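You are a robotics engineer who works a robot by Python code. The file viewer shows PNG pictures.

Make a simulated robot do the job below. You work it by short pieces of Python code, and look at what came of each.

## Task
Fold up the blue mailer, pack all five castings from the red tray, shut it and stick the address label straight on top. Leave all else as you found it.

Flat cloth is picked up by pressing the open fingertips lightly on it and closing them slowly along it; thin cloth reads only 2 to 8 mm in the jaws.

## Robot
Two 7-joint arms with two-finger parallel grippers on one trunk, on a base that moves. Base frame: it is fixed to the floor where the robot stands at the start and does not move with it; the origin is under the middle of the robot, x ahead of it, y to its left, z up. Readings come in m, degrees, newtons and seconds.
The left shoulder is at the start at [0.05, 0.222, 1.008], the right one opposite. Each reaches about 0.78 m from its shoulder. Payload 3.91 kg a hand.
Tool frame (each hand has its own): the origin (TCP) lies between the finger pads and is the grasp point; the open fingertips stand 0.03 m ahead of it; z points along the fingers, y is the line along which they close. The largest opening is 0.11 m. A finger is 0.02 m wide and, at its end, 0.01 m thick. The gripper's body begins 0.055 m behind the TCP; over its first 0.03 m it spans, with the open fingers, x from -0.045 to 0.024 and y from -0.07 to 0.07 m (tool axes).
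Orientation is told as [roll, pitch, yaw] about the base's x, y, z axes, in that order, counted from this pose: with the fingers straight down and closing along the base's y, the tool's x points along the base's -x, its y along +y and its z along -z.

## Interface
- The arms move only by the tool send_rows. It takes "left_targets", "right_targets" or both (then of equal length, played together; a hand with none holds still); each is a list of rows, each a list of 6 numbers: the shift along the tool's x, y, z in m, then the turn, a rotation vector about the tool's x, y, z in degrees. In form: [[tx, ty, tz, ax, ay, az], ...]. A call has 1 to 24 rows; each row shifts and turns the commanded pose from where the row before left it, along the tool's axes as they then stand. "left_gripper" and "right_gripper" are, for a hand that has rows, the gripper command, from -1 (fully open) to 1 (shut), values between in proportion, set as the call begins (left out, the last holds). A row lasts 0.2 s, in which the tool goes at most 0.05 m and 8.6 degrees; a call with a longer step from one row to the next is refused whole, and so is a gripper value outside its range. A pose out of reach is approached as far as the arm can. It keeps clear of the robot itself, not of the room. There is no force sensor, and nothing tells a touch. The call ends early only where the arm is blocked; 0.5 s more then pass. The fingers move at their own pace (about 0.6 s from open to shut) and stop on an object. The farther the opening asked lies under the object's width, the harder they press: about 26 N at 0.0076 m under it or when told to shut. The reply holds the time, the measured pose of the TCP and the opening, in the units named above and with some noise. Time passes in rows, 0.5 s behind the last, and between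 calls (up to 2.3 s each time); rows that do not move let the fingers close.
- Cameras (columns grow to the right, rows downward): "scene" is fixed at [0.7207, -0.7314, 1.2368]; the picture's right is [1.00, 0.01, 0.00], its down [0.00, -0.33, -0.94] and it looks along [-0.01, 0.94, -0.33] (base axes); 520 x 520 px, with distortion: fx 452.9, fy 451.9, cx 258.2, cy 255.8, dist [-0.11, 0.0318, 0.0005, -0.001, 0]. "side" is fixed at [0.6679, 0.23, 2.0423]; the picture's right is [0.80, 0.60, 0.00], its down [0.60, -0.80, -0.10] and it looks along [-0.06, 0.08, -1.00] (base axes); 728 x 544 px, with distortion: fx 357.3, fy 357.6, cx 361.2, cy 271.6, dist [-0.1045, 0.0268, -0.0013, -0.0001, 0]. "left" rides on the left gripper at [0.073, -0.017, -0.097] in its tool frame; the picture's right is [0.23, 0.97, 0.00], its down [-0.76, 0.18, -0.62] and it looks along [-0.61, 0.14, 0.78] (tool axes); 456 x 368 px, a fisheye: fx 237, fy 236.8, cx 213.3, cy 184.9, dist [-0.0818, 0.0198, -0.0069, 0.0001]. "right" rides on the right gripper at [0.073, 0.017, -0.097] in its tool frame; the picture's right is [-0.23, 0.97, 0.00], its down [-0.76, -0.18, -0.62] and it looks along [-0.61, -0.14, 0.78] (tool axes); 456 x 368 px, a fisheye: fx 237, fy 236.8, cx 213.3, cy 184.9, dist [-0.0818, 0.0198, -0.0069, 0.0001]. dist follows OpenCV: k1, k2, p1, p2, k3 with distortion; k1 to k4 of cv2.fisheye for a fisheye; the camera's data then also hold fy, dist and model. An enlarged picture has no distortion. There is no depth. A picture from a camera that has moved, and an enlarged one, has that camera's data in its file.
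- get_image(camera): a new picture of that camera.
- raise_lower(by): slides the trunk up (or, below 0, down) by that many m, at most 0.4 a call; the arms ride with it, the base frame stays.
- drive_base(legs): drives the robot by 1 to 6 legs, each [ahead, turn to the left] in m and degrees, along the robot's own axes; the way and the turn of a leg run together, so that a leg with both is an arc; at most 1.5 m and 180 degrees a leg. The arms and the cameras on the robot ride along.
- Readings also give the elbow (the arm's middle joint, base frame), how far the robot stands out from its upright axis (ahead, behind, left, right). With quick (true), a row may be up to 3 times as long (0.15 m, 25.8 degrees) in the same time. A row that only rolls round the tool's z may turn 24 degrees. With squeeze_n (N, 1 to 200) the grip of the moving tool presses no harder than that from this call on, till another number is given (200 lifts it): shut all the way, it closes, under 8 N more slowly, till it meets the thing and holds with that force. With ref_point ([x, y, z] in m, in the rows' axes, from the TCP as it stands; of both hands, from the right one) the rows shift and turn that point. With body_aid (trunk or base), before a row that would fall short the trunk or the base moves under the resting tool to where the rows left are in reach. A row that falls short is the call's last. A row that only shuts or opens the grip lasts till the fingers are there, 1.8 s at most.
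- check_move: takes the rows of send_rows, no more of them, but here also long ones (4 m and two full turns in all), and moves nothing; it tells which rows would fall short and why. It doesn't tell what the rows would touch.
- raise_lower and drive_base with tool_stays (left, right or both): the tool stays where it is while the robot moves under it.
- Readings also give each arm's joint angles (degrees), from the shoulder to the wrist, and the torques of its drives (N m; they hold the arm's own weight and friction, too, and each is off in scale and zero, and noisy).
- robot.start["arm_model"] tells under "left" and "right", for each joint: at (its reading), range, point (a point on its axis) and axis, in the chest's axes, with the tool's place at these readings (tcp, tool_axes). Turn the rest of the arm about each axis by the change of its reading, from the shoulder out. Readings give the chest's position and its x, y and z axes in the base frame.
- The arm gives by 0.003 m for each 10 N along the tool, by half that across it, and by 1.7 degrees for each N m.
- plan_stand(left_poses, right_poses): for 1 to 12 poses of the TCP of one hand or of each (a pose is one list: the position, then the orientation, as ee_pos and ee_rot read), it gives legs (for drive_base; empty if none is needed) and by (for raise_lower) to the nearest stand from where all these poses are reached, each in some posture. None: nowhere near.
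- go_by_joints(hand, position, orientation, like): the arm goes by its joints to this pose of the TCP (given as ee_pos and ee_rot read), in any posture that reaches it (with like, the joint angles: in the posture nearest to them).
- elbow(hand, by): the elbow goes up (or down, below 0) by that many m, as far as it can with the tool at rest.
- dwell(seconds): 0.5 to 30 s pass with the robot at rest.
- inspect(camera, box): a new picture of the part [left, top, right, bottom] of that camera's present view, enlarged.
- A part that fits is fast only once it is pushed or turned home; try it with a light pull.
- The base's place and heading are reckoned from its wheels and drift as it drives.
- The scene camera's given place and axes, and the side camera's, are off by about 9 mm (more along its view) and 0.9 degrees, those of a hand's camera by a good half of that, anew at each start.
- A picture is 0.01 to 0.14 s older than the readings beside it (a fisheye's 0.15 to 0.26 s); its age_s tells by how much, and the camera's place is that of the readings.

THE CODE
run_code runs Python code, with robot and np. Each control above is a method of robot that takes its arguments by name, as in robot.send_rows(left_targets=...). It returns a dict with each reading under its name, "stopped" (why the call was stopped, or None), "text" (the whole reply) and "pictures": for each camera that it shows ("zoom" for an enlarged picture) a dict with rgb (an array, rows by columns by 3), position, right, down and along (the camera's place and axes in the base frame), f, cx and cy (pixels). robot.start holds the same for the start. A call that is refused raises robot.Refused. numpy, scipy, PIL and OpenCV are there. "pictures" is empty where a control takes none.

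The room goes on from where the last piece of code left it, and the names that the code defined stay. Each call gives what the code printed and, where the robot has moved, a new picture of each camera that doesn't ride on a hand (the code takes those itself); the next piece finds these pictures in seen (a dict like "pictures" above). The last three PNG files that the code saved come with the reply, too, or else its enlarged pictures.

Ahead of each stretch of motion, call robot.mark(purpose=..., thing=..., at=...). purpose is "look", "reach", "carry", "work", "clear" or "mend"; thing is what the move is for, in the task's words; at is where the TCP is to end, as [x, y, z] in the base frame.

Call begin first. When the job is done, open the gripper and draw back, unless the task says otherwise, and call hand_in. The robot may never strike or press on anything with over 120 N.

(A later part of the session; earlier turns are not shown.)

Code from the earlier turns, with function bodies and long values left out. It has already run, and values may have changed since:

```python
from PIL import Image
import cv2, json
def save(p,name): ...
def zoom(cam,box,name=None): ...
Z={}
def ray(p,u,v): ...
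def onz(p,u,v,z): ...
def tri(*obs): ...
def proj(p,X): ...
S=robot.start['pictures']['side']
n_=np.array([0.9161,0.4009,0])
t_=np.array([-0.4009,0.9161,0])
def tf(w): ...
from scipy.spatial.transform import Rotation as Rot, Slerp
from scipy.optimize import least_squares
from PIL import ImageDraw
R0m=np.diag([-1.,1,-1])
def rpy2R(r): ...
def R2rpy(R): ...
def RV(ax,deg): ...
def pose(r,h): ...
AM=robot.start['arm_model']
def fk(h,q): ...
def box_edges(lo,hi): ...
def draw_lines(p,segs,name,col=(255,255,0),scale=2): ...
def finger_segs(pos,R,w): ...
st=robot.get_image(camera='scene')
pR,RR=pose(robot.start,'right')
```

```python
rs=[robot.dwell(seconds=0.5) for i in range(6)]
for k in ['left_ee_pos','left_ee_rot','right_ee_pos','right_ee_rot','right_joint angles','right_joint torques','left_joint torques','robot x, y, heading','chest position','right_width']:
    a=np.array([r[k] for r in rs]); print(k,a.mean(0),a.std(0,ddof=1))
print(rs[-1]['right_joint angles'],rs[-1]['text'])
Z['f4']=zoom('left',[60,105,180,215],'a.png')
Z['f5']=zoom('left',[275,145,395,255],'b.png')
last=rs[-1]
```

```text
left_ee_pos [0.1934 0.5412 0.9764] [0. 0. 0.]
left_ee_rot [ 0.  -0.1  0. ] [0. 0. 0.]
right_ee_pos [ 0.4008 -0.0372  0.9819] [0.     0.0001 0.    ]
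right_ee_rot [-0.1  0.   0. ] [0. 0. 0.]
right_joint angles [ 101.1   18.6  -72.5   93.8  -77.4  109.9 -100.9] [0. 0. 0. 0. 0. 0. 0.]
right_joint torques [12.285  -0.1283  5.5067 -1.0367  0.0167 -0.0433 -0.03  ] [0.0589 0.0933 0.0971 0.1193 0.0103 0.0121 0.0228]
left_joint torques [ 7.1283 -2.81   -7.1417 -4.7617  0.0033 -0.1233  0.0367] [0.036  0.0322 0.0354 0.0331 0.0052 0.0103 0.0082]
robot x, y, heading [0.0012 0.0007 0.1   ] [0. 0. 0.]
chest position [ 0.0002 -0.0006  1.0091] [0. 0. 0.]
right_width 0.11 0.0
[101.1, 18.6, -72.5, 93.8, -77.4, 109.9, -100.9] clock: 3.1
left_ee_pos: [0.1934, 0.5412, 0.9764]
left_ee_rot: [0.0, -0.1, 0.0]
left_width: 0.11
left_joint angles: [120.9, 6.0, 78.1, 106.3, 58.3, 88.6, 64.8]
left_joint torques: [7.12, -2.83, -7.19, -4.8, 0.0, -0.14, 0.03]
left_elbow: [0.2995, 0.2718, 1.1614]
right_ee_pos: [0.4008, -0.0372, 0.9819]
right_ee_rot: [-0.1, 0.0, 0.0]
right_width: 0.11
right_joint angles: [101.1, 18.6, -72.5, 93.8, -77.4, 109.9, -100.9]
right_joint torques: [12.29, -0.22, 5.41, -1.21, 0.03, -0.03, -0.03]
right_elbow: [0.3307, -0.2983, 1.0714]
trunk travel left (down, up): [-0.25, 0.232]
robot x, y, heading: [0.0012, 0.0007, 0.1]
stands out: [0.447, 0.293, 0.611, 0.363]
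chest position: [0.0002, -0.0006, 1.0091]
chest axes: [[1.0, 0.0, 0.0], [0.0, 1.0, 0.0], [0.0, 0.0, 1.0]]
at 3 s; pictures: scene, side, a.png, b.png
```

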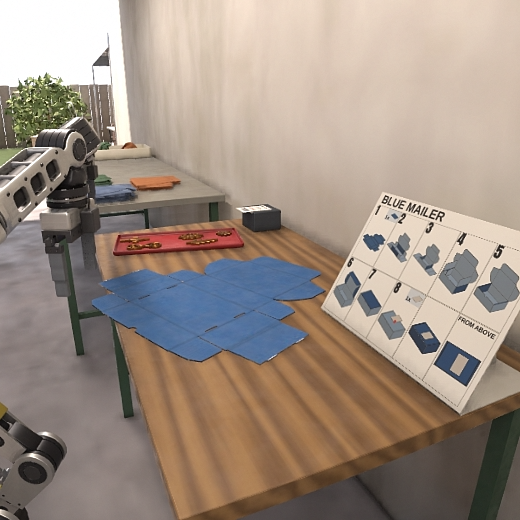

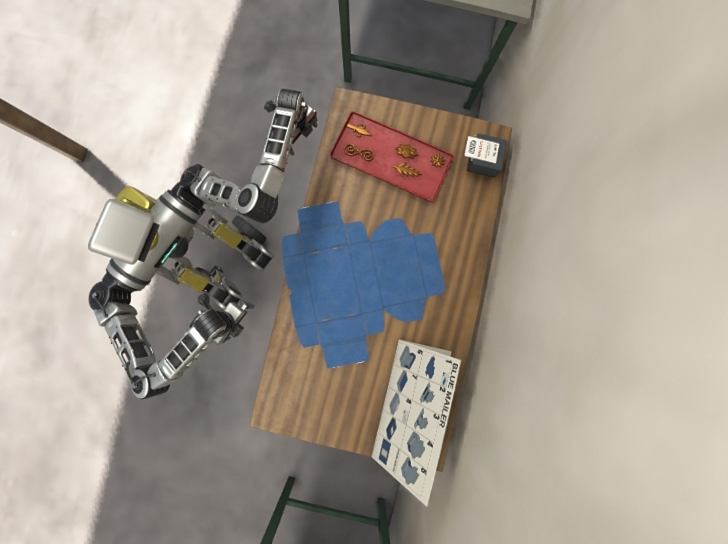

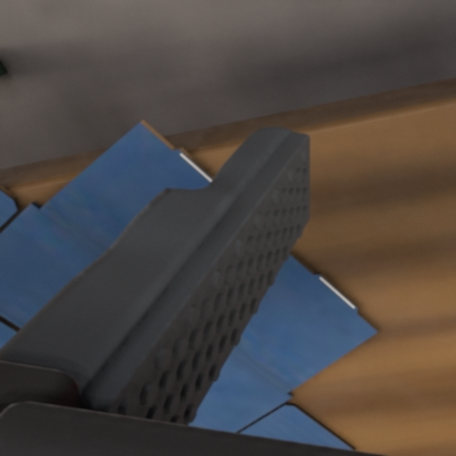

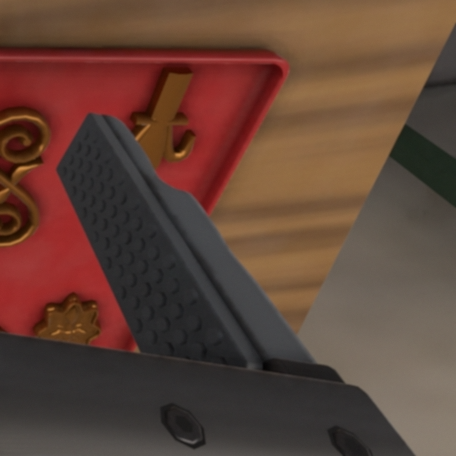

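```python
Z['r1']=zoom('right',[235,120,345,230],'a.png')
Z['r2']=zoom('right',[320,10,456,146],'b.png')
Z['s1']=zoom('side',[250,75,340,145],'c.png')
```

```text
at 3 s; pictures: a.png, b.png, c.png
```

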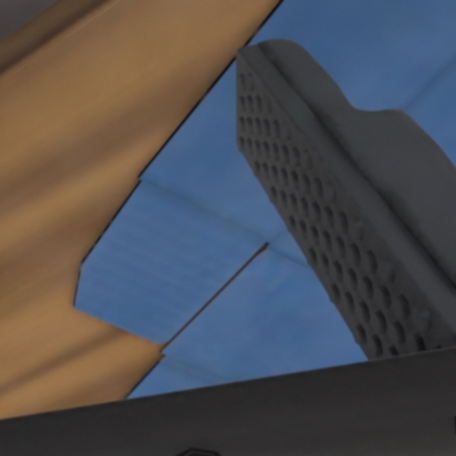

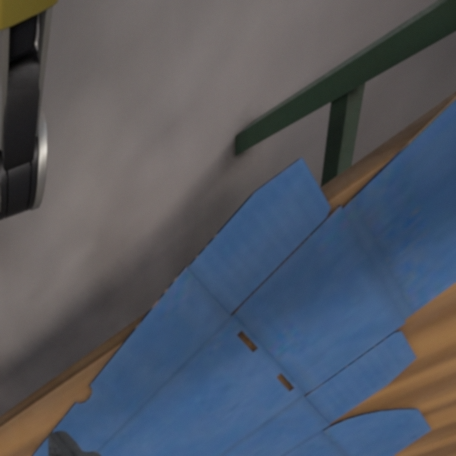

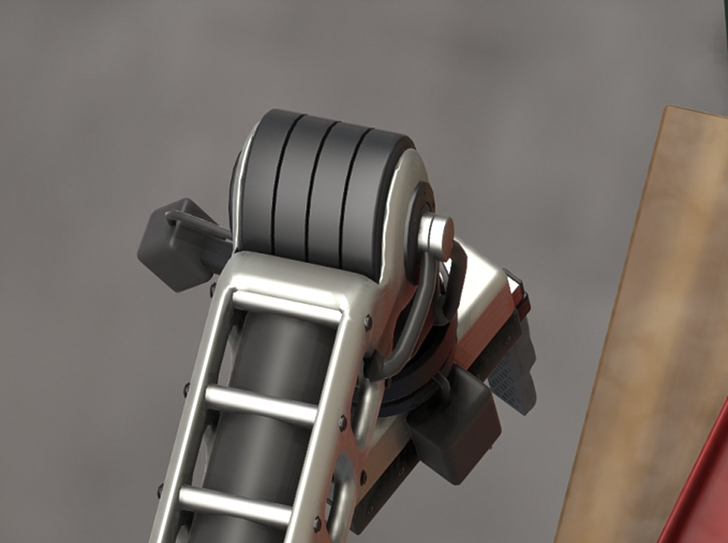

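```python
CAM={'scene':np.zeros(6),'side':np.zeros(6),'left':np.zeros(6),'right':np.zeros(6)}
ODO=np.zeros(3)  # true floor frame -> odometry frame (x,y,yaw)
def corr(p,cam,c=None,odo=None):
    c=CAM[cam] if c is None else c
    odo=ODO if odo is None else odo
    A=np.stack([p['right'],p['down'],p['along']],1).astype(float)
    U,_,Vt=np.linalg.svd(A);A=U@Vt
    pos=np.array(p['position'])+A@c[3:]; A=A@Rot.from_rotvec(c[:3]).as_matrix()
    if cam in('scene','side'):
        Q=Rot.from_rotvec([0,0,odo[2]]).as_matrix(); A=Q@A; pos=Q@pos+np.array([odo[0],odo[1],0])
    q=dict(p);q.update(position=pos,right=A[:,0],down=A[:,1],along=A[:,2]);return q
camof=lambda k:{'sc':'scene','sd':'side','e1':'scene','e2':'scene','e3':'scene','f1':'scene','f2':'right','f3':'right','f4':'left','f5':'left','r1':'right','r2':'right','s1':'side'}[k[:2]]
pL,RL=pose(robot.start,'left')
fixed=[('f2',(52,152.5),pR+RR@[.0097,.055,.03]),('f2',(51.5,212.5),pR+RR@[-.0097,.055,.03]),('f3',(315.5,96.5),pR+RR@[.0097,-.055,.03]),('f3',(349,160),pR+RR@[-.0097,-.055,.03]),
('r1',(237,52),pR+RR@[.0097,.055,.03]),('r1',(237,147),pR+RR@[-.0097,.055,.03]),
('f4',(309,136),pL+RL@[.0097,-.055,.03]),('f4',(309,217),pL+RL@[-.0097,-.055,.03]),('f5',(91,113),pL+RL@[.0097,.055,.03]),('f5',(56,169),pL+RL@[-.0097,.055,.03]),
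('f1',(339,302.5),pR+RR@[.0097,.055,.03]),('f1',(403,302.5),pR+RR@[-.0097,.055,.03]),('s1',(524,416),pL+RL@[-.0097,.055,.03])]
feat={'earRF1':[('sd2',(180,374)),('e1',(125,381)),('r1',(75,306))],
'earRF3':[('sd2',(151,342)),('r1',(82,265))],
'frontR':[('sd2',(128,251)),('r1',(139,178)),('e3',(478,486))],
'baseRF':[('sd2',(254,226)),('r1',(267,244)),('e1',(108,238))],
'baseRB':[('sd2',(529,170)),('e1',(421,86)),('e2',(20,288))],
'Router_f':[('sd2',(279,361)),('r1',(163,354)),('e1',(265,317))],
'Rinner_f':[('sd2',(317,498)),('e1',(461,396))],
'Rinner_b':[('sd2',(571,448)),('e2',(339,427))],
'flR2':[('sd3',(440,492)),('e2',(433,175))],
'Linner_f':[('sd1',(139,89)),('e3',(80,106)),('f4',(141,121))],
'Linner_b':[('sd1',(385,42)),('e3',(353,23)),('f4',(377,331))],
'Louter_b':[('sd1',(422,171)),('f4',(290,393))],
'earLF1':[('sd1',(57,248)),('e3',(43,201)),('r2',(301,158))],
'baseLF':[('sd1',(175,354)),('e3',(261,210)),('r2',(232,314))],
'slotLF':[('sd1',(241,347.5)),('e3',(345.5,183)),('r2',(247,341))],
'slotLB':[('sd1',(383.5,319.5)),('r2',(285.5,382.5))],
'flL2':[('sd3',(344,37)),('r2',(431,429))],
'earLB2':[('sd1',(520,159)),('r2',(416,357))]}
names=list(feat)
def unpack(x): return {c:x[6*i:6*i+6] for i,c in enumerate(CAM)},x[24],x[25:].reshape(-1,2)
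def res(x):
    cs,z,pts=unpack(x);r=[]
    for c,v in cs.items():
        s=1 if c in('scene','side') else .55
        r+=list(v[:3]/np.radians(.55*s))+list(v[3:]/(np.array([.005,.005,.009])*s))
    cz={k:corr(Z[k],camof(k),cs[camof(k)]) for k in set([f[0] for f in fixed]+[o[0] for v in feat.values() for o in v])}
    for k,uv,X in fixed: r+=list((proj(cz[k],X)[0]-uv)/2.)
    for nme,pt in zip(names,pts):
        for k,uv in feat[nme]: r+=list((proj(cz[k],[pt[0],pt[1],z])[0]-uv)/1.5)
    return np.array(r)
x0=np.r_[np.zeros(24),.772,np.concatenate([onz(Z[feat[k][0][0]],*feat[k][0][1],.772)[:2] for k in names])]
s=least_squares(res,x0,x_scale=.01)
cs,zb,pts=unpack(s.x);cov=np.linalg.inv(s.jac.T@s.jac)
print('z top',zb,np.sqrt(cov[24,24]),'rms',np.sqrt(np.mean(s.fun[24:]**2)),np.abs(s.fun).max())
for c in cs: print(c,np.degrees(cs[c][:3]),cs[c][3:]*1000); CAM[c]=cs[c].copy()
print(np.round(s.fun[24:],1))
```

```text
z top 0.7814107055120731 0.0007501018098507703 rms 0.5314501252048127 2.208699105476254
scene [0.2738 0.1229 0.0782] [-11.0435  -0.588    1.5275]
side [-0.1787 -0.0215 -0.4672] [-0.5119  0.3109 -1.2255]
left [ 0.0967 -0.3491 -0.1061] [-3.9607 -1.1884  6.865 ]
right [ 0.1352 -0.1135  0.3698] [-2.2242 -0.3542 -4.3248]
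[-0.5 -0.3 -0.4  1.4 -0.1 -0.2  0.8  0.6 -0.1 -1.1 -0.2 -0.2  0.3 -0.8  0.2  1.5 -0.7 -0.8 -0.1  0.2 -0.2 -0.4 -0.6 -0.3  0.3 -0.  -0.1 -0.5 -0.1  0.5  0.3
  0.6  0.4 -1.7 -1.2  1.  -1.  -0.   0.4  0.   0.4  0.1 -0.4  0.7  0.9 -0.1  0.   0.4  0.2  0.7  0.4 -0.  -0.8 -0.7  0.3  0.5 -0.5 -1.3  0.3 -0.5  0.6  0.2
 -0.3  0.2  0.   0.  -0.   0.   0.3  0.  -0.2  0.3  0.4  0.   0.7  0.1 -0.2 -1.   0.1  0.4  0.1 -0.6  0.1 -0.6 -0.9 -0.3  0.1  1.3 -0.2  0.7  0.4  0.7  0.8
 -0.3 -0.2 -0.2 -0.2 -0.3 -0.1  0.6  0.3  0.1 -0.2  0.4  0.3  0.1  0.1  0.  -0.1 -0.2 -0.1 -0.4 -0.4  0.2 -0.3 -0.4 -0.1  0.6]
at 3 s; pictures: none, as the robot has not moved
```

```python
PK=dict(
 baseLF=('sd1',175,354),baseLB=('sd1',446,299),baseRF=('sd2',254,226),baseRB=('sd2',529,170),
 frontL=('sd1',52,378),frontR=('sd2',128,251),backL=('sd1',574,280),backR=('sd2',654,143),
 Louter_f=('sd1',152,223),Louter_b=('sd1',422,171),Linner_f=('sd1',139,89),Linner_b=('sd1',385,42),
 Router_f=('sd2',279,361),Router_b=('sd2',554,307),Rinner_f=('sd2',317,498),Rinner_b=('sd2',571,448),
 earLF1=('sd1',57,248),earLF2=('sd1',146,233),earLF3=('sd1',44,290),earLB1=('sd1',429,178),earLB2=('sd1',520,159),earLB3=('sd1',546,194),
 earRF1=('sd2',180,374),earRF2=('sd2',270,356),earRF3=('sd2',151,342),earRB1=('sd2',560,296),earRB2=('sd2',652,279),earRB3=('sd2',663,236),
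 slotLF1=('sd1',213,352),slotLF2=('sd1',269,343),slotLB1=('sd1',356,324),slotLB2=('sd1',411,315),
 slotRF1=('sd2',291,211),slotRF2=('sd2',346,201),slotRB1=('sd2',434,183),slotRB2=('sd2',490,173),
 tabR1=('sd2',351,497),tabR2=('sd2',394,489),tabR3=('sd2',496,467),tabR4=('sd2',539,459),
 lidL0=('sd3',207,149),lidL1=('sd3',399,112),lidR0=('sd3',266,438),lidR1=('sd3',459,399),
 flL1=('sd3',274,50),flL2=('sd3',344,37),flL3=('sd3',389,111),flR1=('sd3',368,506),flR2=('sd3',440,492),flR3=('sd3',452,401),
 tuckL=('sd3',495,125),tuckR=('sd3',542,355),tuckL0=('sd3',401,117),tuckR0=('sd3',459,393),notch=('sd2',107,43))
P={k:onz(corr(Z[im],'side'),u,v,zb) for k,(im,u,v) in PK.items()}
C=(P['baseLF']+P['baseLB']+P['baseRF']+P['baseRB'])/4
ey=(P['Linner_f']+P['Linner_b']-P['Rinner_f']-P['Rinner_b']); ey/=np.linalg.norm(ey)
ex=np.array([ey[1],-ey[0],0])
print(C,np.degrees(np.arctan2(ex[1],ex[0])))
print('; '.join('%s %.1f %.1f'%(k,(v-C)@ex*1000,(v-C)@ey*1000) for k,v in P.items()))
Sb=corr(Z['sd_blank'],'side');St=corr(Z['sd_tray'],'side')
E=[onz(Sb,65,543,.778),onz(Sb,202,0,.778),onz(corr(Z['s1'],'side'),666,105,.778),onz(corr(S,'side'),251,426,.778)]
d=E[2]-E[3];d/=np.linalg.norm(d);t_=d;n_=np.array([d[1],-d[0],0]);print('table heading',np.degrees(np.arctan2(n_[1],n_[0])),[tf(e) for e in E]);print('C',tf(C))
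for k,(u,v) in dict(c1=(178,62),c2=(667,273),c3=(563,502),c4=(72,283),spear=(215,158),scroll=(213,265),plaque=(441,260),leaf=(440,352),star=(590,303)).items():
    w=onz(St,u,v,0.79);print(k,tf(w))
for k,a,b in [('l1',(249,154),(121,192)),('l2',(222,286),(165,218)),('l3',(427,330),(328,199)),('l4',(454,199),(280,176))]:
    X,e=tri((corr(Z['sd_lab'],'side'),*a),(corr(Z['sc_lab'],'scene'),*b));print(k,e,tf(X))
print('sheet',tf(onz(Sb,461,424,.778)), tf(tri((corr(Sb,'side',np.zeros(6)),638,484),(corr(robot.start['pictures']['scene'],'scene'),383,193))[0]))
# crease rectified picture
def rectify(p,C,ex,ey,ur,vr,z,sc=2):
    us=np.arange(ur[0],ur[1],1/sc);vs=np.arange(vr[1],vr[0],-1/sc)
    V,U=np.meshgrid(vs,us[::-1]);X=np.array([C[0],C[1],z])+U[...,None]*ex/1000+V[...,None]*ey/1000
    q=proj(p,X.reshape(-1,3)).reshape(U.shape+(2,)).astype(np.float32)
    return cv2.remap(np.asarray(p['rgb']),q[...,0],q[...,1],cv2.INTER_CUBIC)
im=rectify(Sb,C,ex,ey,(-180,410),(-310,310),zb,2).astype(float)
g=im[...,2]
prof=g[:,420:820].mean(1); us=np.arange(-180,410,.5)[::-1]
from scipy.ndimage import gaussian_filter1d as gf
from scipy.signal import find_peaks
dd=gf(prof,20)-gf(prof,2);print('u creases',us[find_peaks(dd,height=1)[0]])
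prof=g[int((410-18)*2):int((410+18)*2)].mean(0); vs=np.arange(310,-310,-.5)
dd=gf(prof,20)-gf(prof,1.5);print('v creases',vs[find_peaks(dd,height=.8)[0]])
Image.fromarray(np.clip((im-40)*1.7,0,255).astype(np.uint8)).save('a.png')
```

```text
[0.5401 0.2295 0.7814] 48.504071921316104
baseLF -82.8 124.9; baseLB 82.1 126.1; baseRF -82.5 -125.9; baseRB 83.2 -125.2; frontL -157.3 125.0; frontR -158.1 -125.8; backL 159.4 122.5; backR 159.1 -124.0; Louter_f -82.1 205.7; Louter_b 82.8 205.4; Linner_f -75.2 288.0; Linner_b 75.9 287.6; Router_f -82.5 -206.0; Router_b 82.1 -206.6; Rinner_f -75.2 -287.7; Rinner_b 75.9 -288.5; earLF1 -140.7 201.7; earLF2 -86.7 200.4; earLF3 -152.7 178.2; earLB1 86.1 200.3; earLB2 142.0 201.1; earLB3 153.2 177.1; earRF1 -140.8 -202.1; earRF2 -87.1 -202.1; earRF3 -154.2 -180.5; earRB1 86.8 -201.1; earRB2 141.9 -201.9; earRB3 153.3 -178.6; slotLF1 -60.4 121.7; slotLF2 -26.6 120.6; slotLB1 26.5 121.7; slotLB2 59.7 120.7; slotRF1 -59.5 -121.5; slotRF2 -26.5 -122.0; slotRB1 26.6 -121.8; slotRB2 60.3 -122.4; tabR1 -55.6 -291.0; tabR2 -30.1 -291.4; tabR3 30.8 -290.6; tabR4 56.3 -291.0; lidL0 161.4 116.7; lidL1 318.4 116.2; lidR0 161.6 -118.0; lidR1 317.1 -117.6; flL1 230.2 185.3; flL2 287.6 184.8; flL3 310.7 118.6; flR1 229.4 -185.5; flR2 287.1 -185.9; flR3 311.3 -118.1; tuckL 391.7 90.9; tuckR 388.8 -96.5; tuckL0 319.1 111.9; tuckR0 318.1 -113.0; notch -148.7 -2.7
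table heading 24.338984030851318 [array([ 0.418 , -0.4029,  0.778 ]), array([0.4189, 0.3003, 0.778 ]), array([0.4211, 0.7224, 0.778 ]), array([ 0.4211, -0.5684,  0.778 ])]
C [ 0.5867 -0.0135  0.7814]
c1 [0.5072 0.6307 0.79  ]
c2 [0.9128 0.5491 0.79  ]
c3 [0.8719 0.3545 0.79  ]
c4 [0.4682 0.4385 0.79  ]
spear [0.5529 0.561  0.79  ]
scroll [0.5707 0.4768 0.79  ]
plaque [0.741  0.5202 0.79  ]
leaf [0.7558 0.4485 0.79  ]
star [0.8599 0.5124 0.79  ]
l1 0.0004352666296842583 [0.9413 0.6003 0.8525]
l2 0.00018278798871836915 [0.9415 0.5237 0.852 ]
l3 0.00023696360143630376 [1.0549 0.5237 0.8534]
l4 0.0003499872921980987 [1.0556 0.6002 0.8528]
sheet [ 0.8612 -0.1529  0.778 ] [ 1.0097 -0.1527  1.0409]
u creases [ 392.5  317.   158.5   80.5  -82.  -163. ]
v creases [ 292.   252.   212.5  206.5  127.5   86.   -24.  -127.  -206.  -212.  -251.5 -290.5]
at 3 s; pictures: a.png
```

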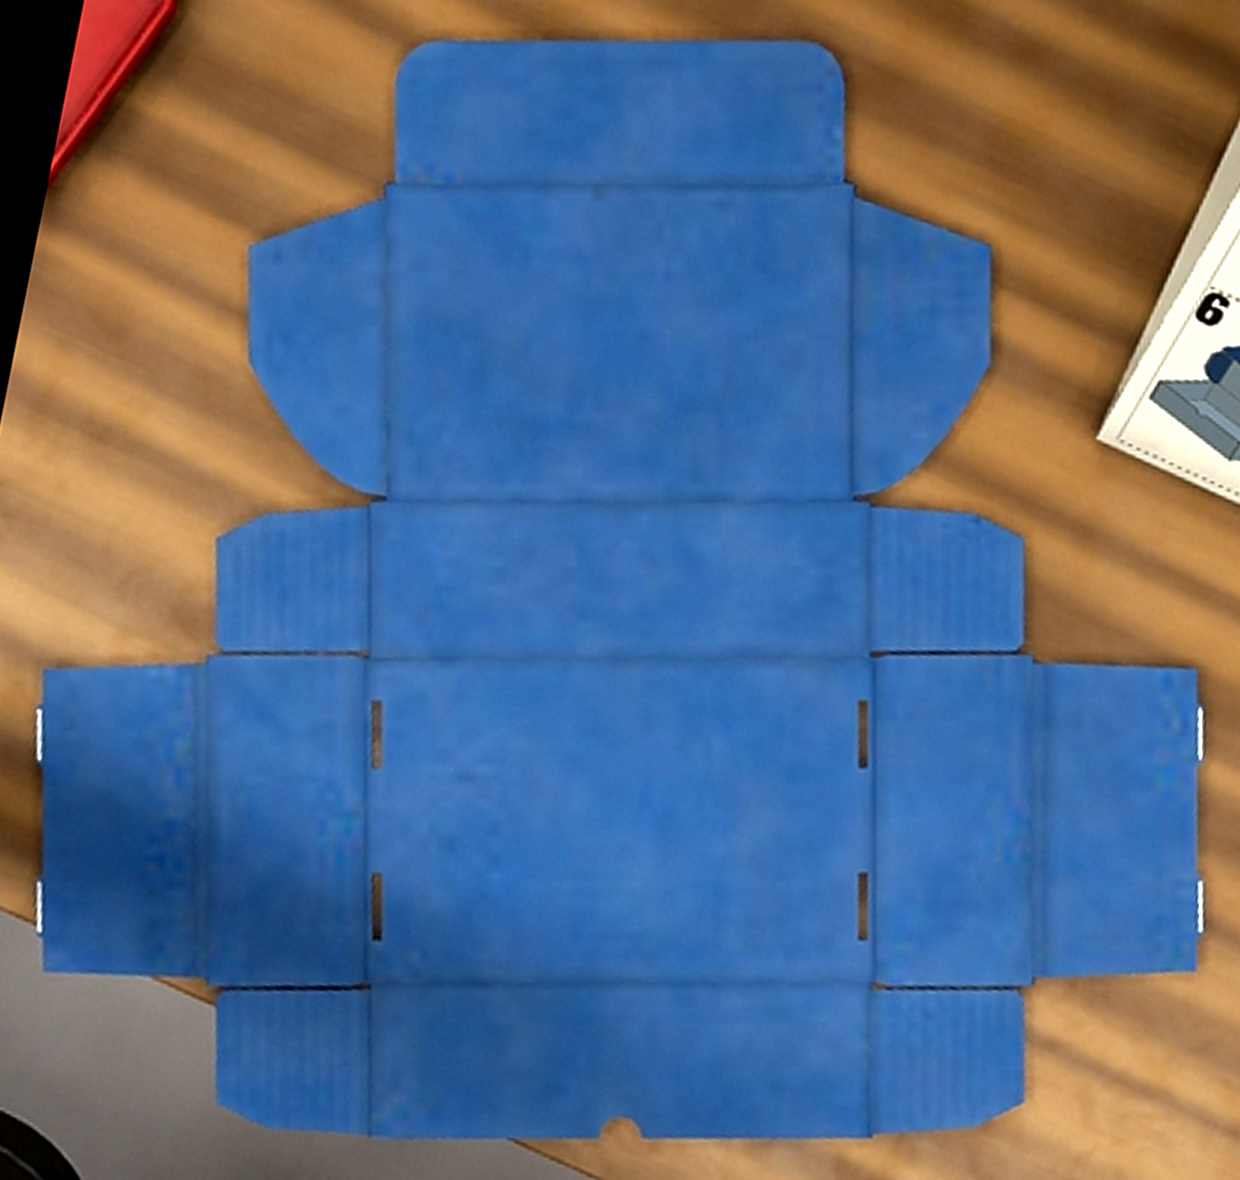

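```python
def Rtool(zdir,ydir):
    z=np.array(zdir,float);z/=np.linalg.norm(z);y=np.array(ydir,float);y-=z*(y@z);y/=np.linalg.norm(y)
    return np.stack([np.cross(y,z),y,z],1)
def ik(h,p,R,q0,w=1e-4):
    rg=np.array(AM[h]['range'])
    def f(q):
        a,B,_=fk(h,q); return np.r_[(a-p)*1000,np.degrees(Rot.from_matrix(B.T@R).as_rotvec())*3,w*(q-q0)]
    s=least_squares(f,np.clip(q0,rg[:,0]+2.01,rg[:,1]-2.01),bounds=(rg[:,0]+2,rg[:,1]-2),max_nfev=40)
    return s.x,np.linalg.norm(s.fun[:6])
def sw(h,p,R,xb,yb,zc):  # shoulder-wrist distance; box frame pose, robot at (-xb,-yb)
    w=np.array(p)/1000-0.19*R[:,2]+[xb,yb,.778-zc]; s=np.array([.05,.222 if h=='left' else -.222,0]);return w-s
D=np.array([0,0,-1.]);U_=np.array([1.,0,0]);V_=np.array([0,1.,0])
def tilt(fw=0,lf=0): return np.array([np.tan(np.radians(fw)),np.tan(np.radians(lf)),-1])
keys=[('front lift','left',(-170,90,8),Rtool(tilt(20),V_)),('front over','left',(-60,90,80),Rtool(tilt(20),V_)),
('flap','left',(232,150,30),Rtool(tilt(8),V_)),('flap45','left',(220,165,45),Rtool([0,-1,-1],[0,1,-1])),('lid up','left',(70,160,130),Rtool([0,-1,0],[1,0,0])),
('side','left',(0,234,30),R0m),('hold','right',(-10,-55,33),R0m),('side','right',(0,-234,30),R0m),
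('star','left',(307,442,45),Rtool(tilt(15),V_)),('plaque','left',(188,450,45),R0m),('label','left',(372,492,80),Rtool([1,0,-.2],[0,0,1])),('label put','left',(-75,0,100),Rtool([1,0,-.4],[0,0,1]))]
for xb,yb,zc in [(.40,0,1.009),(.38,0,1.10),(.38,-.03,1.10),(.36,-.03,1.10),(.38,-.03,1.16)]:
    print(xb,yb,zc,[(k,round(float(np.linalg.norm(sw(h,p,R,xb,yb,zc))),3)) for k,h,p,R in keys])
print(np.linalg.norm(fk('left',[0,0,0,144,0,0,0])[2][5]-[.05,.222,0]))
```

```text
0.4 0 1.009 [('front lift', 0.181), ('front over', 0.262), ('flap', 0.56), ('flap45', 0.578), ('lid up', 0.451), ('side', 0.35), ('hold', 0.379), ('side', 0.35), ('star', 0.646), ('plaque', 0.584), ('label', 0.611), ('label put', 0.25)]
0.38 0 1.1 [('front lift', 0.212), ('front over', 0.252), ('flap', 0.55), ('flap45', 0.573), ('lid up', 0.462), ('side', 0.346), ('hold', 0.374), ('side', 0.346), ('star', 0.635), ('plaque', 0.573), ('label', 0.617), ('label put', 0.28)]
0.38 -0.03 1.1 [('front lift', 0.232), ('front over', 0.269), ('flap', 0.555), ('flap45', 0.57), ('lid up', 0.454), ('side', 0.346), ('hold', 0.362), ('side', 0.348), ('star', 0.625), ('plaque', 0.561), ('label', 0.605), ('label put', 0.304)]
0.36 -0.03 1.1 [('front lift', 0.224), ('front over', 0.254), ('flap', 0.536), ('flap45', 0.551), ('lid up', 0.437), ('side', 0.327), ('hold', 0.344), ('side', 0.329), ('star', 0.606), ('plaque', 0.543), ('label', 0.588), ('label put', 0.3)]
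0.38 -0.03 1.16 [('front lift', 0.271), ('front over', 0.289), ('flap', 0.569), ('flap45', 0.588), ('lid up', 0.483), ('side', 0.368), ('hold', 0.383), ('side', 0.37), ('star', 0.637), ('plaque', 0.574), ('label', 0.627), ('label put', 0.338)]
0.2191375913755567
at 3 s; pictures: none, as the robot has not moved
```

```python
CMD={h:pose(last,h) for h in('left','right')}
LOG=[]
def show(r):
    global last
    last=r
    for h in('left','right'):
        p,R=pose(r,h);e=(p-CMD[h][0]);er=np.degrees(Rot.from_matrix(R@CMD[h][1].T).as_rotvec())
        print(h[0],'err mm',np.round(BR.T@e*1000,1),'deg',np.round(BR.T@er,1),'box',np.round(tobox(p),1),'w',r[h+'_width'],'q',r[h+'_joint angles'],'tq',r[h+'_joint torques'],'elb',np.round(tobox(np.array(r[h+'_elbow']))))
    extra=[l for l in r['text'].split('\n') if not any(l.startswith(k) for k in('left_','right_','trunk travel','stands out','chest axes'))]
    print(' | '.join(extra),'| stopped:',r['stopped'])
BO=np.array([C[0],C[1],.7784]);BR=RV([0,0,1],48.5)
def tobox(p): return BR.T@(np.array(p)-BO)*1000
def W(u,v,z): return BO+BR@np.array([u,v,z])/1000
def resync(r,hs=('left','right')):
    for h in hs: CMD[h]=pose(r,h)
goal=0.10*n_+0.11*t_
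b=np.degrees(np.arctan2(goal[1],goal[0]));hd=np.degrees(np.arctan2(n_[1],n_[0]))
robot.mark(purpose='reach',thing='blue mailer',at=list(W(-10,-55,33)))
r=robot.drive_base(legs=[[0,float(b)],[float(np.linalg.norm(goal)),0],[0,float(hd-b)]])
resync(r);show(r);print(goal,hd,r['text'])
```

```text
l err mm [0. 0. 0.] deg [0. 0. 0.] box [  1.9 728.2 197.2] w 0.11 q [120.8, 6.0, 78.1, 106.2, 58.4, 88.7, 64.9] tq [7.55, -2.38, -7.15, -4.68, 0.03, -0.1, 0.02] elb [ -8. 441. 384.]
r err mm [0. 0. 0.] deg [0. 0. 0.] box [-43.3 113.3 204. ] w 0.11 q [101.1, 18.6, -72.4, 93.7, -77.4, 110.0, -101.0] tq [12.57, -0.44, 5.18, -1.23, 0.02, 0.04, -0.06] elb [-210.  -95.  292.]
clock: 9.8 | robot x, y, heading: [0.0482, 0.1403, 24.7] | chest position: [0.045, 0.1402, 1.0075] | stopped: None
[0.0458 0.1414 0.    ] 24.338984030851318 clock: 9.8
left_ee_pos: [-0.004, 0.7135, 0.9756]
left_ee_rot: [0.0, 0.0, 24.6]
left_width: 0.11
left_joint angles: [120.8, 6.0, 78.1, 106.2, 58.4, 88.7, 64.9]
left_joint torques: [7.55, -2.38, -7.15, -4.68, 0.03, -0.1, 0.02]
left_elbow: [0.2046, 0.5151, 1.1627]
right_ee_pos: [0.4266, 0.2722, 0.9824]
right_ee_rot: [0.0, -0.1, 24.5]
right_width: 0.11
right_joint angles: [101.1, 18.6, -72.4, 93.7, -77.4, 110.0, -101.0]
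right_joint torques: [12.57, -0.44, 5.18, -1.23, 0.02, 0.04, -0.06]
right_elbow: [0.4719, 0.0091, 1.0701]
trunk travel left (down, up): [-0.25, 0.232]
robot x, y, heading: [0.0482, 0.1403, 24.7]
stands out: [0.447, 0.293, 0.611, 0.363]
chest position: [0.045, 0.1402, 1.0075]
chest axes: [[0.9094, 0.416, 0.0], [-0.416, 0.9094, -0.0001], [-0.0001, 0.0001, 1.0]]
at 10 s; pictures: scene, side
```

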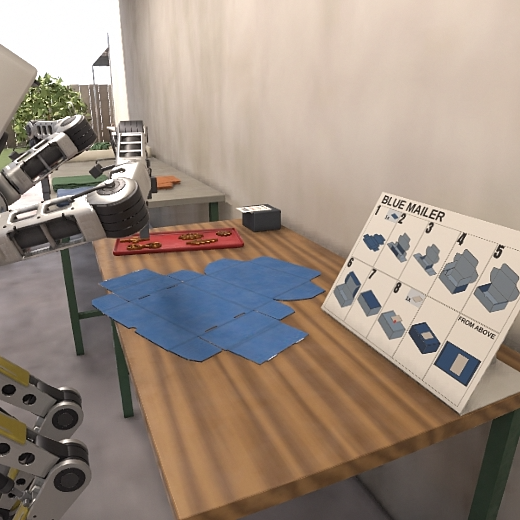

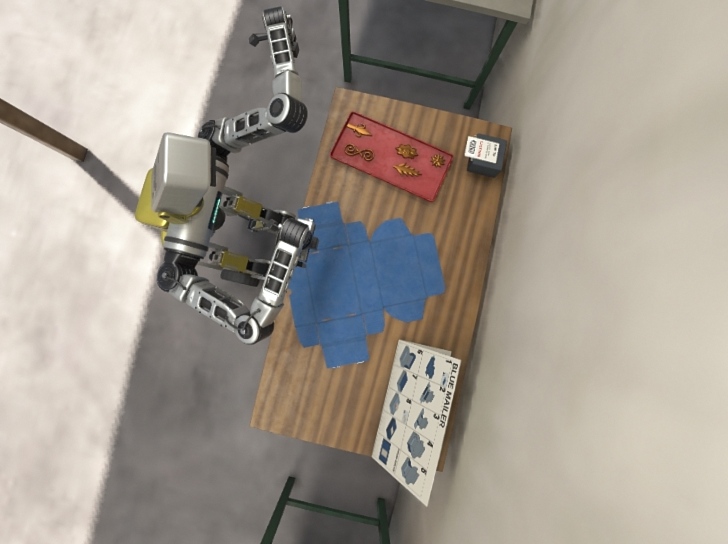

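```python
def mir(pl): return [(u,-v) for u,v in pl]
PAN={'base':(None,None,None,[(-81.3,-127),(81.3,-127),(81.3,127),(-81.3,127)]),
'front':('base',(-81.3,0),(0,1),[(-81.3,125),(-158,125),(-158,10),(-149,5),(-149,-5),(-158,-10),(-158,-125),(-81.3,-125)]),
'back':('base',(81.3,0),(0,-1),[(81.3,124),(159,124),(159,-124),(81.3,-124)]),
'lid':('back',(159,0),(0,-1),[(159,117),(317.5,117),(317.5,-117),(159,-117)]),
'tuck':('lid',(317.5,0),(0,-1),[(317.5,112),(370,112),(384,106),(389.5,93),(389.5,-93),(384,-106),(370,-112),(317.5,-112)])}
for sN,sg in(('L',1),('R',-1)):
    m=(lambda x:x) if sg>0 else mir
    PAN['ef'+sN]=('front',(0,124*sg),(sg,0),m([(-85,124),(-86.5,201.5),(-141,202),(-153.5,179),(-157,124)]))
    PAN['eb'+sN]=('back',(0,124*sg),(sg,0),m([(85,124),(86.5,201.5),(142,202),(153.3,178),(157,124)]))
    PAN['out'+sN]=('base',(0,127*sg),(sg,0),m([(-82.3,127),(-82.3,206.3),(82.3,206.3),(82.3,127)]))
    PAN['top'+sN]=('out'+sN,(0,206.3*sg),(sg,0),m([(-79,206.3),(-79,212.3),(79,212.3),(79,206.3)]))
    PAN['in'+sN]=('top'+sN,(0,212.3*sg),(sg,0),m([(-78.5,212.3),(-75.5,288),(-57,288),(-56,291),(-30.5,291),(-29.5,288),(29.5,288),(30.5,291),(56,291),(57,288),(75.5,288),(78.5,212.3)]))
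    PAN['fl'+sN]=('lid',(0,116.5*sg),(sg,0),m([(161,116.5),(162,128),(167,140),(177,152),(194,166),(212,177),(230,185.5),(287.5,185.5),(311,116.5)]))
ANG={k:0. for k in PAN}
def ptf(k,A=None):
    A=ANG if A is None else A
    par,p,ax,_=PAN[k]
    if par is None: return np.eye(3),np.array([0,0,1.5])
    R,t=ptf(par,A);Rk=RV([ax[0],ax[1],0],A[k]);p=np.array([p[0],p[1],0.])
    return R@Rk,R@(p-Rk@p)+t
def pp(k,u,v,h=0,A=None):
    R,t=ptf(k,A);return R@np.array([u,v,h],float)+t
def model_segs(A=None,h=1.5,keys=None):
    segs=[]
    for k in (keys or PAN):
        c=[W(*pp(k,u,v,h,A)) for u,v in PAN[k][3]]
        segs+=[(c[i],c[(i+1)%len(c)]) for i in range(len(c))]
    return segs
def pic(cam,box=None):
    p=zoom(cam,box) if box is not None else robot.get_image(camera=cam)['pictures'][cam]
    return corr(p,cam)
pr=pic('right');draw_lines(pr,model_segs(),'a.png')
pl=pic('left');draw_lines(pl,model_segs(),'b.png')
```

```text
at 10 s; pictures: a.png, b.png
```

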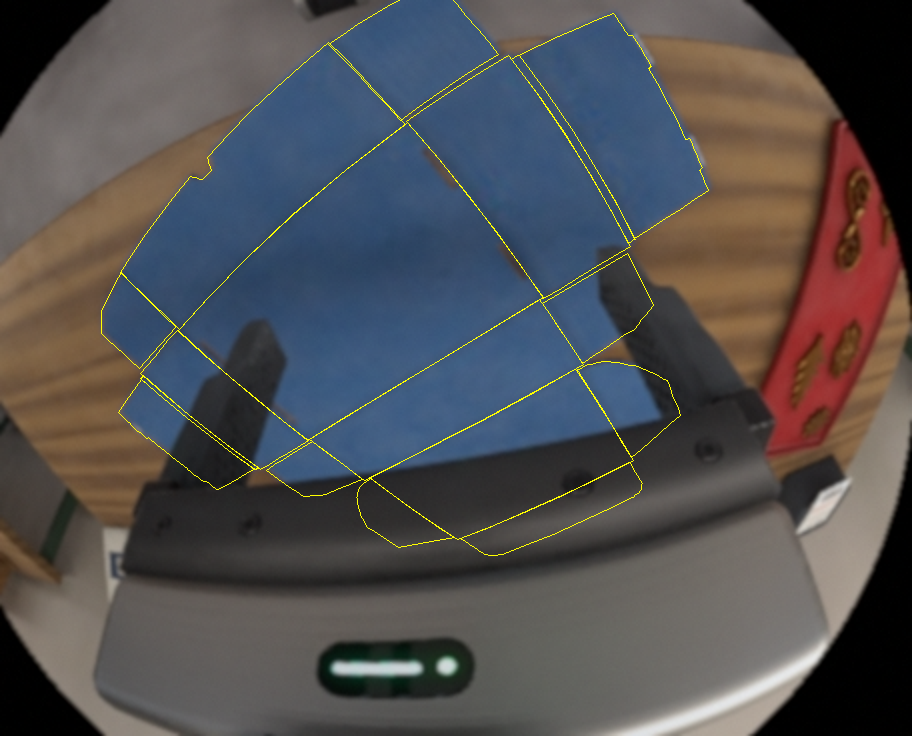

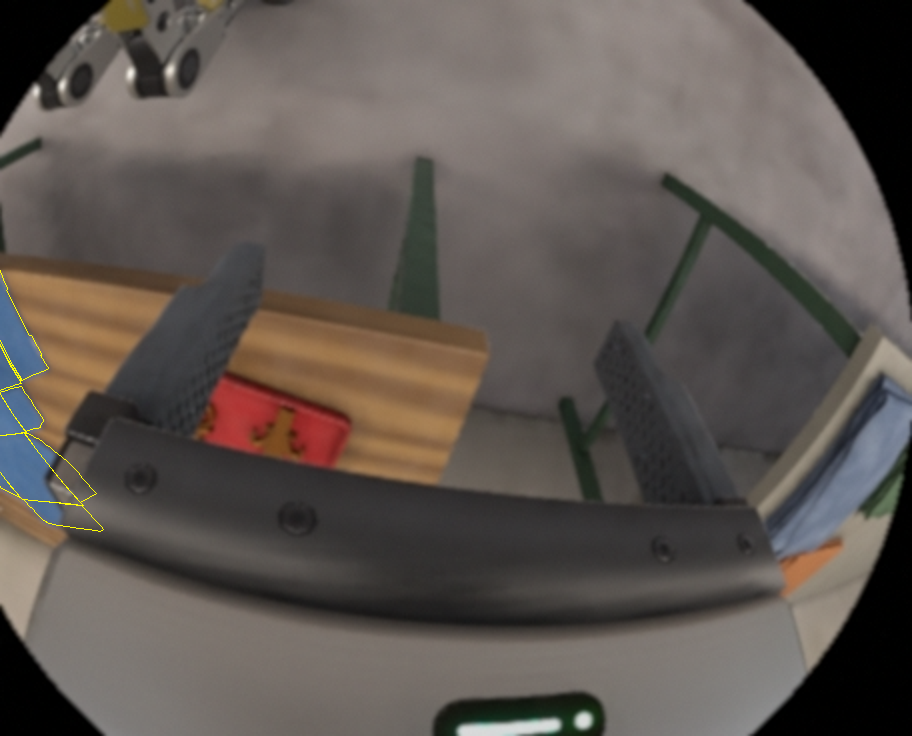

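```python
def G(w): return float(np.clip(1-2*w/110,-1,1))
def ang(Ra,Rb): return np.degrees(np.linalg.norm(Rot.from_matrix(Ra.T@Rb).as_rotvec()))
def slerp(Ra,Rb,s): return Ra@Rot.from_rotvec(Rot.from_matrix(Ra.T@Rb).as_rotvec()*s).as_matrix()
def BP(p,R): return (W(*p),BR@R)          # box-frame pose (mm) -> base frame
def cur(h): return tobox(CMD[h][0]),BR.T@CMD[h][1]
def path(start,wps,step=40,rot=7.5,blend=0,ease=True):
    """box-frame poses; wps: (p,R[,step]); returns timed poses. blend rounds the corners (in rows)."""
    pts=[(np.array(start[0],float),start[1])];T=[0.]
    for w in wps:
        p=np.array(w[0],float);R=w[1];s=w[2] if len(w)>2 else step
        T.append(T[-1]+max(np.linalg.norm(p-pts[-1][0])/s,ang(pts[-1][1],R)/rot,1e-3));pts.append((p,R))
    T=np.array(T);pad=blend+(0.5 if ease and not blend else 0)
    n=int(np.ceil(T[-1]+2*pad-1e-6));out=[]
    def at(t):
        t=np.clip(t,0,T[-1]);i=min(np.searchsorted(T,t,side='right')-1,len(T)-2);s=(t-T[i])/(T[i+1]-T[i])
        return pts[i][0]*(1-s)+pts[i+1][0]*s,slerp(pts[i][1],pts[i+1][1],s)
    for k in range(1,n+1):
        t=-pad+(T[-1]+2*pad)*k/n
        if pad>0:
            S_=[at(t+d) for d in np.linspace(-pad,pad,9)]
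            out.append((np.mean([s[0] for s in S_],0),Rot.from_matrix([s[1] for s in S_]).mean().as_matrix()))
        else: out.append(at(t))
    return out
def torows(h,poses,c0=None):
    p,R=CMD[h] if c0 is None else c0;rows=[]
    for q in poses:
        p2,R2=BP(*q);rows.append([float(x) for x in np.r_[R.T@(p2-p),np.degrees(Rot.from_matrix(R.T@R2).as_rotvec())]]);p,R=p2,R2
    return rows
def check(h,poses):
    if len(poses)>24: poses=[poses[int(round(i))] for i in np.linspace(1,len(poses)-1,24)]
    print('check',h,robot.check_move(**{h+'_targets':torows(h,poses)})['text'][:900])
def send(left=None,right=None,lg=None,rg=None,quiet=False,**kw):
    n=max(len(left or []),len(right or []));seq={}
    for h,s in(('left',left),('right',right)):
        if s: seq[h]=list(s)+[s[-1]]*(n-len(s))
    nc=int(np.ceil(n/24));cuts=np.linspace(0,n,nc+1).round().astype(int)
    for a,b in zip(cuts[:-1],cuts[1:]):
        args={h+'_targets':torows(h,s[a:b]) for h,s in seq.items()}
        if lg is not None: args['left_gripper']=lg
        if rg is not None: args['right_gripper']=rg
        r=robot.send_rows(**args,**kw);LOG.append(r)
        for h,s in seq.items(): CMD[h]=BP(*s[b-1])
        if r['stopped']:
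            show(r);print('STOPPED',r['text']);return r
    global last;last=r
    if not quiet: show(r)
    return r
def mark(purpose,thing,p): robot.mark(purpose=purpose,thing=thing,at=[float(x) for x in W(*p)])
hold=(np.array([-10,-55,30+3-3.]),R0m)
pr_=path(cur('right'),[((-14,-48,75),R0m),((-10,-55,42),R0m,25),(hold[0],R0m,5)],blend=.8)
print(len(pr_));check('right',pr_)
mark('reach','blue mailer',hold[0])
r=send(right=pr_,rg=G(80));print(r['text'])
```

```text
11
check right every row is in reach
l err mm [-0.3  0.   0.2] deg [ 0.   0.  -0.2] box [  1.6 728.3 197.4] w 0.11 q [120.8, 6.0, 78.1, 106.2, 58.4, 88.7, 64.9] tq [6.89, -2.9, -6.85, -4.45, 0.05, -0.21, 0.02] elb [-10. 440. 381.]
r err mm [ 0.4 -0.1  5.5] deg [-0.   0.2  0.1] box [ -9.6 -55.1  35.5] w 0.0801 q [90.3, 37.1, -91.5, 86.7, -89.6, 88.8, -154.4] tq [9.85, -1.35, 4.32, -0.2, -0.22, -0.67, 0.05] elb [-278. -162.  231.]
clock: 12.0 | right joints allow a turn about the tool's z of: [320.0, -10.0] | robot x, y, heading: [0.0482, 0.1402, 24.7] | chest position: [0.0447, 0.14, 1.0078] | stopped: None
clock: 12.0
left_ee_pos: [-0.0042, 0.7133, 0.9758]
left_ee_rot: [0.0, 0.0, 24.4]
left_width: 0.11
left_joint angles: [120.8, 6.0, 78.1, 106.2, 58.4, 88.7, 64.9]
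left_joint torques: [6.89, -2.9, -6.85, -4.45, 0.05, -0.21, 0.02]
left_elbow: [0.2042, 0.5134, 1.1596]
right_ee_pos: [0.575, 0.1858, 0.8139]
right_ee_rot: [0.0, 0.2, 48.6]
right_width: 0.0801
right_joint angles: [90.3, 37.1, -91.5, 86.7, -89.6, 88.8, -154.4]
right_joint torques: [9.85, -1.35, 4.32, -0.2, -0.22, -0.67, 0.05]
right_elbow: [0.477, -0.0859, 1.0093]
right joints allow a turn about the tool's z of: [320.0, -10.0]
trunk travel left (down, up): [-0.25, 0.232]
robot x, y, heading: [0.0482, 0.1402, 24.7]
stands out: [0.549, 0.293, 0.611, 0.449]
chest position: [0.0447, 0.14, 1.0078]
chest axes: [[0.9096, 0.4155, 0.0009], [-0.4155, 0.9096, -0.0001], [-0.0009, -0.0003, 1.0]]
at 12 s; pictures: scene, side
```

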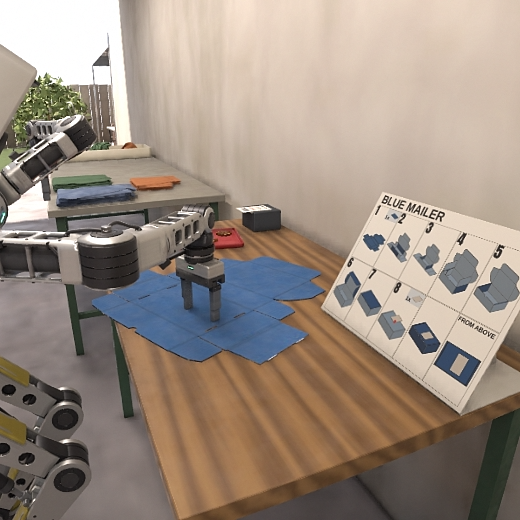

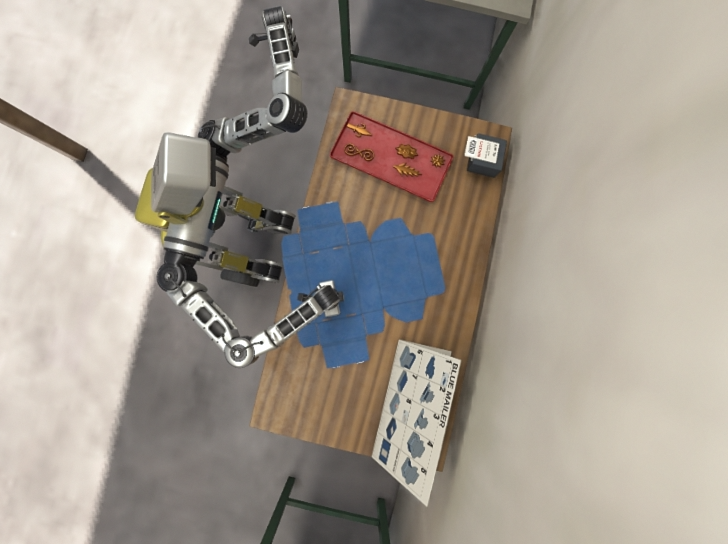

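```python
ZT=0.7805
c=0.553*n_+0.07*t_
BO=np.array([c[0],c[1],ZT]);BR=RV([0,0,1],24.4)
print(cur('left'),cur('right')[0])
Rf=Rtool(tilt(15),U_)
def tcp_from(pt,R,loc): return np.array(pt,float)-R@np.array(loc,float)
pre=tcp_from((-185,82,45),Rf,(0,0,30))
p0,Rl0=cur('left')
pl_=path((p0,Rl0),[((-110,400,185),slerp(Rl0,Rf,.3)),((-110,230,140),slerp(Rl0,Rf,.65)),(pre,Rf)],step=42,blend=1.5)
holdp=np.array([-10,-55,29.])
pr_=path(cur('right'),[(holdp,R0m)],step=9,rot=2,blend=1.5)
print(len(pl_),len(pr_));check('left',pl_);check('right',pr_)
```

```text
(array([-261.967 ,  582.0142,  195.1   ]), array([[-1.    , -0.0035,  0.    ],
       [-0.0035,  1.    ,  0.    ],
       [ 0.    ,  0.    , -1.    ]])) [  46.9706 -137.8277   27.9   ]
18 16
check left left hand would fall short: row 9, 10, 11, 12, 13, 14, 15, 16, 17, 18 (row 9: the arm would meet the robot's body; short by 0.036 m and 6.0 degrees; another posture of the arm reaches the last pose; with body_aid the robot looks for a place from which the rows are in reach)
check right every row is in reach
at 12 s; pictures: scene, side
```

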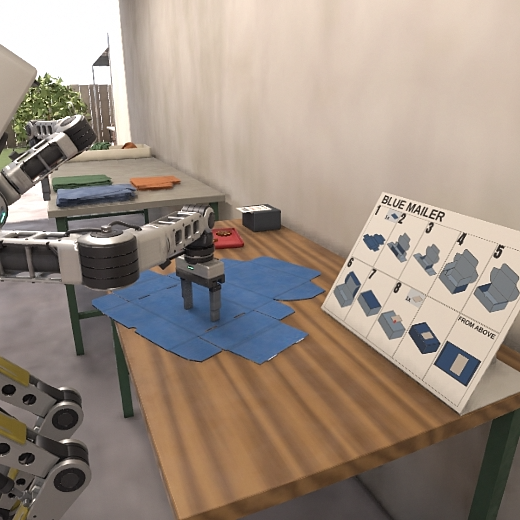

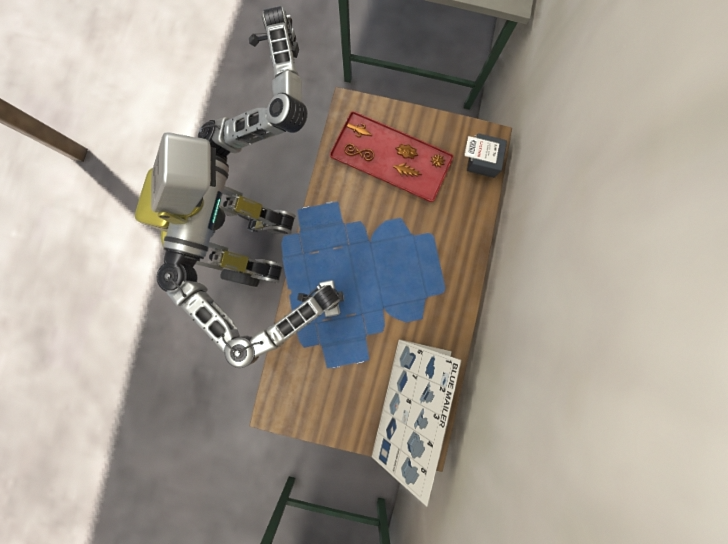

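```python
for via in [[(-50,480,160),(-10,300,120),(-100,150,95)],[(0,480,130),(60,300,100),(-60,150,90)],[(-80,450,110),(-80,250,80)],[(-120,450,80),(-150,250,70)]]:
    wp=[(v,slerp(Rl0,Rf,(i+1)/(len(via)+1))) for i,v in enumerate(via)]+[(pre,Rf)]
    pl_=path((p0,Rl0),wp,step=45,blend=1.5);print(via,len(pl_));check('left',pl_)
ch=np.array(last['chest position']);CA=np.array(last['chest axes']).T
def ikb(h,pz,q0,w=1e-4):
    p,R=BP(*pz);ch=np.array(last['chest position']);CA=np.array(last['chest axes']).T
    q,e=ik(h,CA.T@(p-ch),CA.T@R,np.array(q0,float),w);el=fk(h,q)[2][3]
    return q,e,tobox(CA@el+ch)
for q0 in ([90,37,91,100,89,88,60],[100,60,110,130,60,60,60],[60,60,60,130,90,90,60]):
    print(ikb('left',(pre,Rf),q0,.01))
```

```text
[(-50, 480, 160), (-10, 300, 120), (-100, 150, 95)] 20
check left left hand would fall short: row 11, 12, 13, 14, 15, 16, 17, 18, 19, 20 (row 11: the arm would meet the robot's body; short by 0.031 m and 4.0 degrees; another posture of the arm reaches the last pose; with body_aid the robot looks for a place from which the rows are in reach)
[(0, 480, 130), (60, 300, 100), (-60, 150, 90)] 22
check left left hand would fall short: row 12, 13, 14, 15, 16, 17, 18, 19, 20, 21, 22 (row 12: the arm would meet the robot's body; short by 0.008 m and 1.0 degrees; another posture of the arm reaches the last pose; with body_aid the robot looks for a place from which the rows are in reach)
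[(-80, 450, 110), (-80, 250, 80)] 18
check left left hand would fall short: row 10, 11, 12, 13, 14, 15, 16, 17, 18 (row 10: the arm would meet the robot's body; short by 0.035 m and 5.0 degrees; another posture of the arm reaches the last pose; with body_aid the robot looks for a place from which the rows are in reach)
[(-120, 450, 80), (-150, 250, 70)] 17
check left left hand would fall short: row 9, 10, 11, 12, 13, 14, 15, 16, 17 (row 9: the arm would meet the robot's body; short by 0.022 m and 3.0 degrees; another posture of the arm reaches the last pose; with body_aid the robot looks for a place from which the rows are in reach)
(array([141.9464, -21.    , 145.    , 142.    ,  80.2885,  78.6175,  -7.9642]), np.float64(188.5337652863988), array([-218.3462,  166.6205,  439.4681]))
(array([141.9466, -21.    , 145.    , 142.    ,  80.2882,  78.6173,  -7.9643]), np.float64(188.5337653019522), array([-218.3471,  166.6205,  439.4688]))
(array([  86.4117,   18.4712,  -79.7729,  138.5333,  -98.8476,  105.7377, -152.8888]), np.float64(0.012059638410810525), array([-117.1515,  338.4216,  213.0174]))
at 12 s; pictures: scene, side
```

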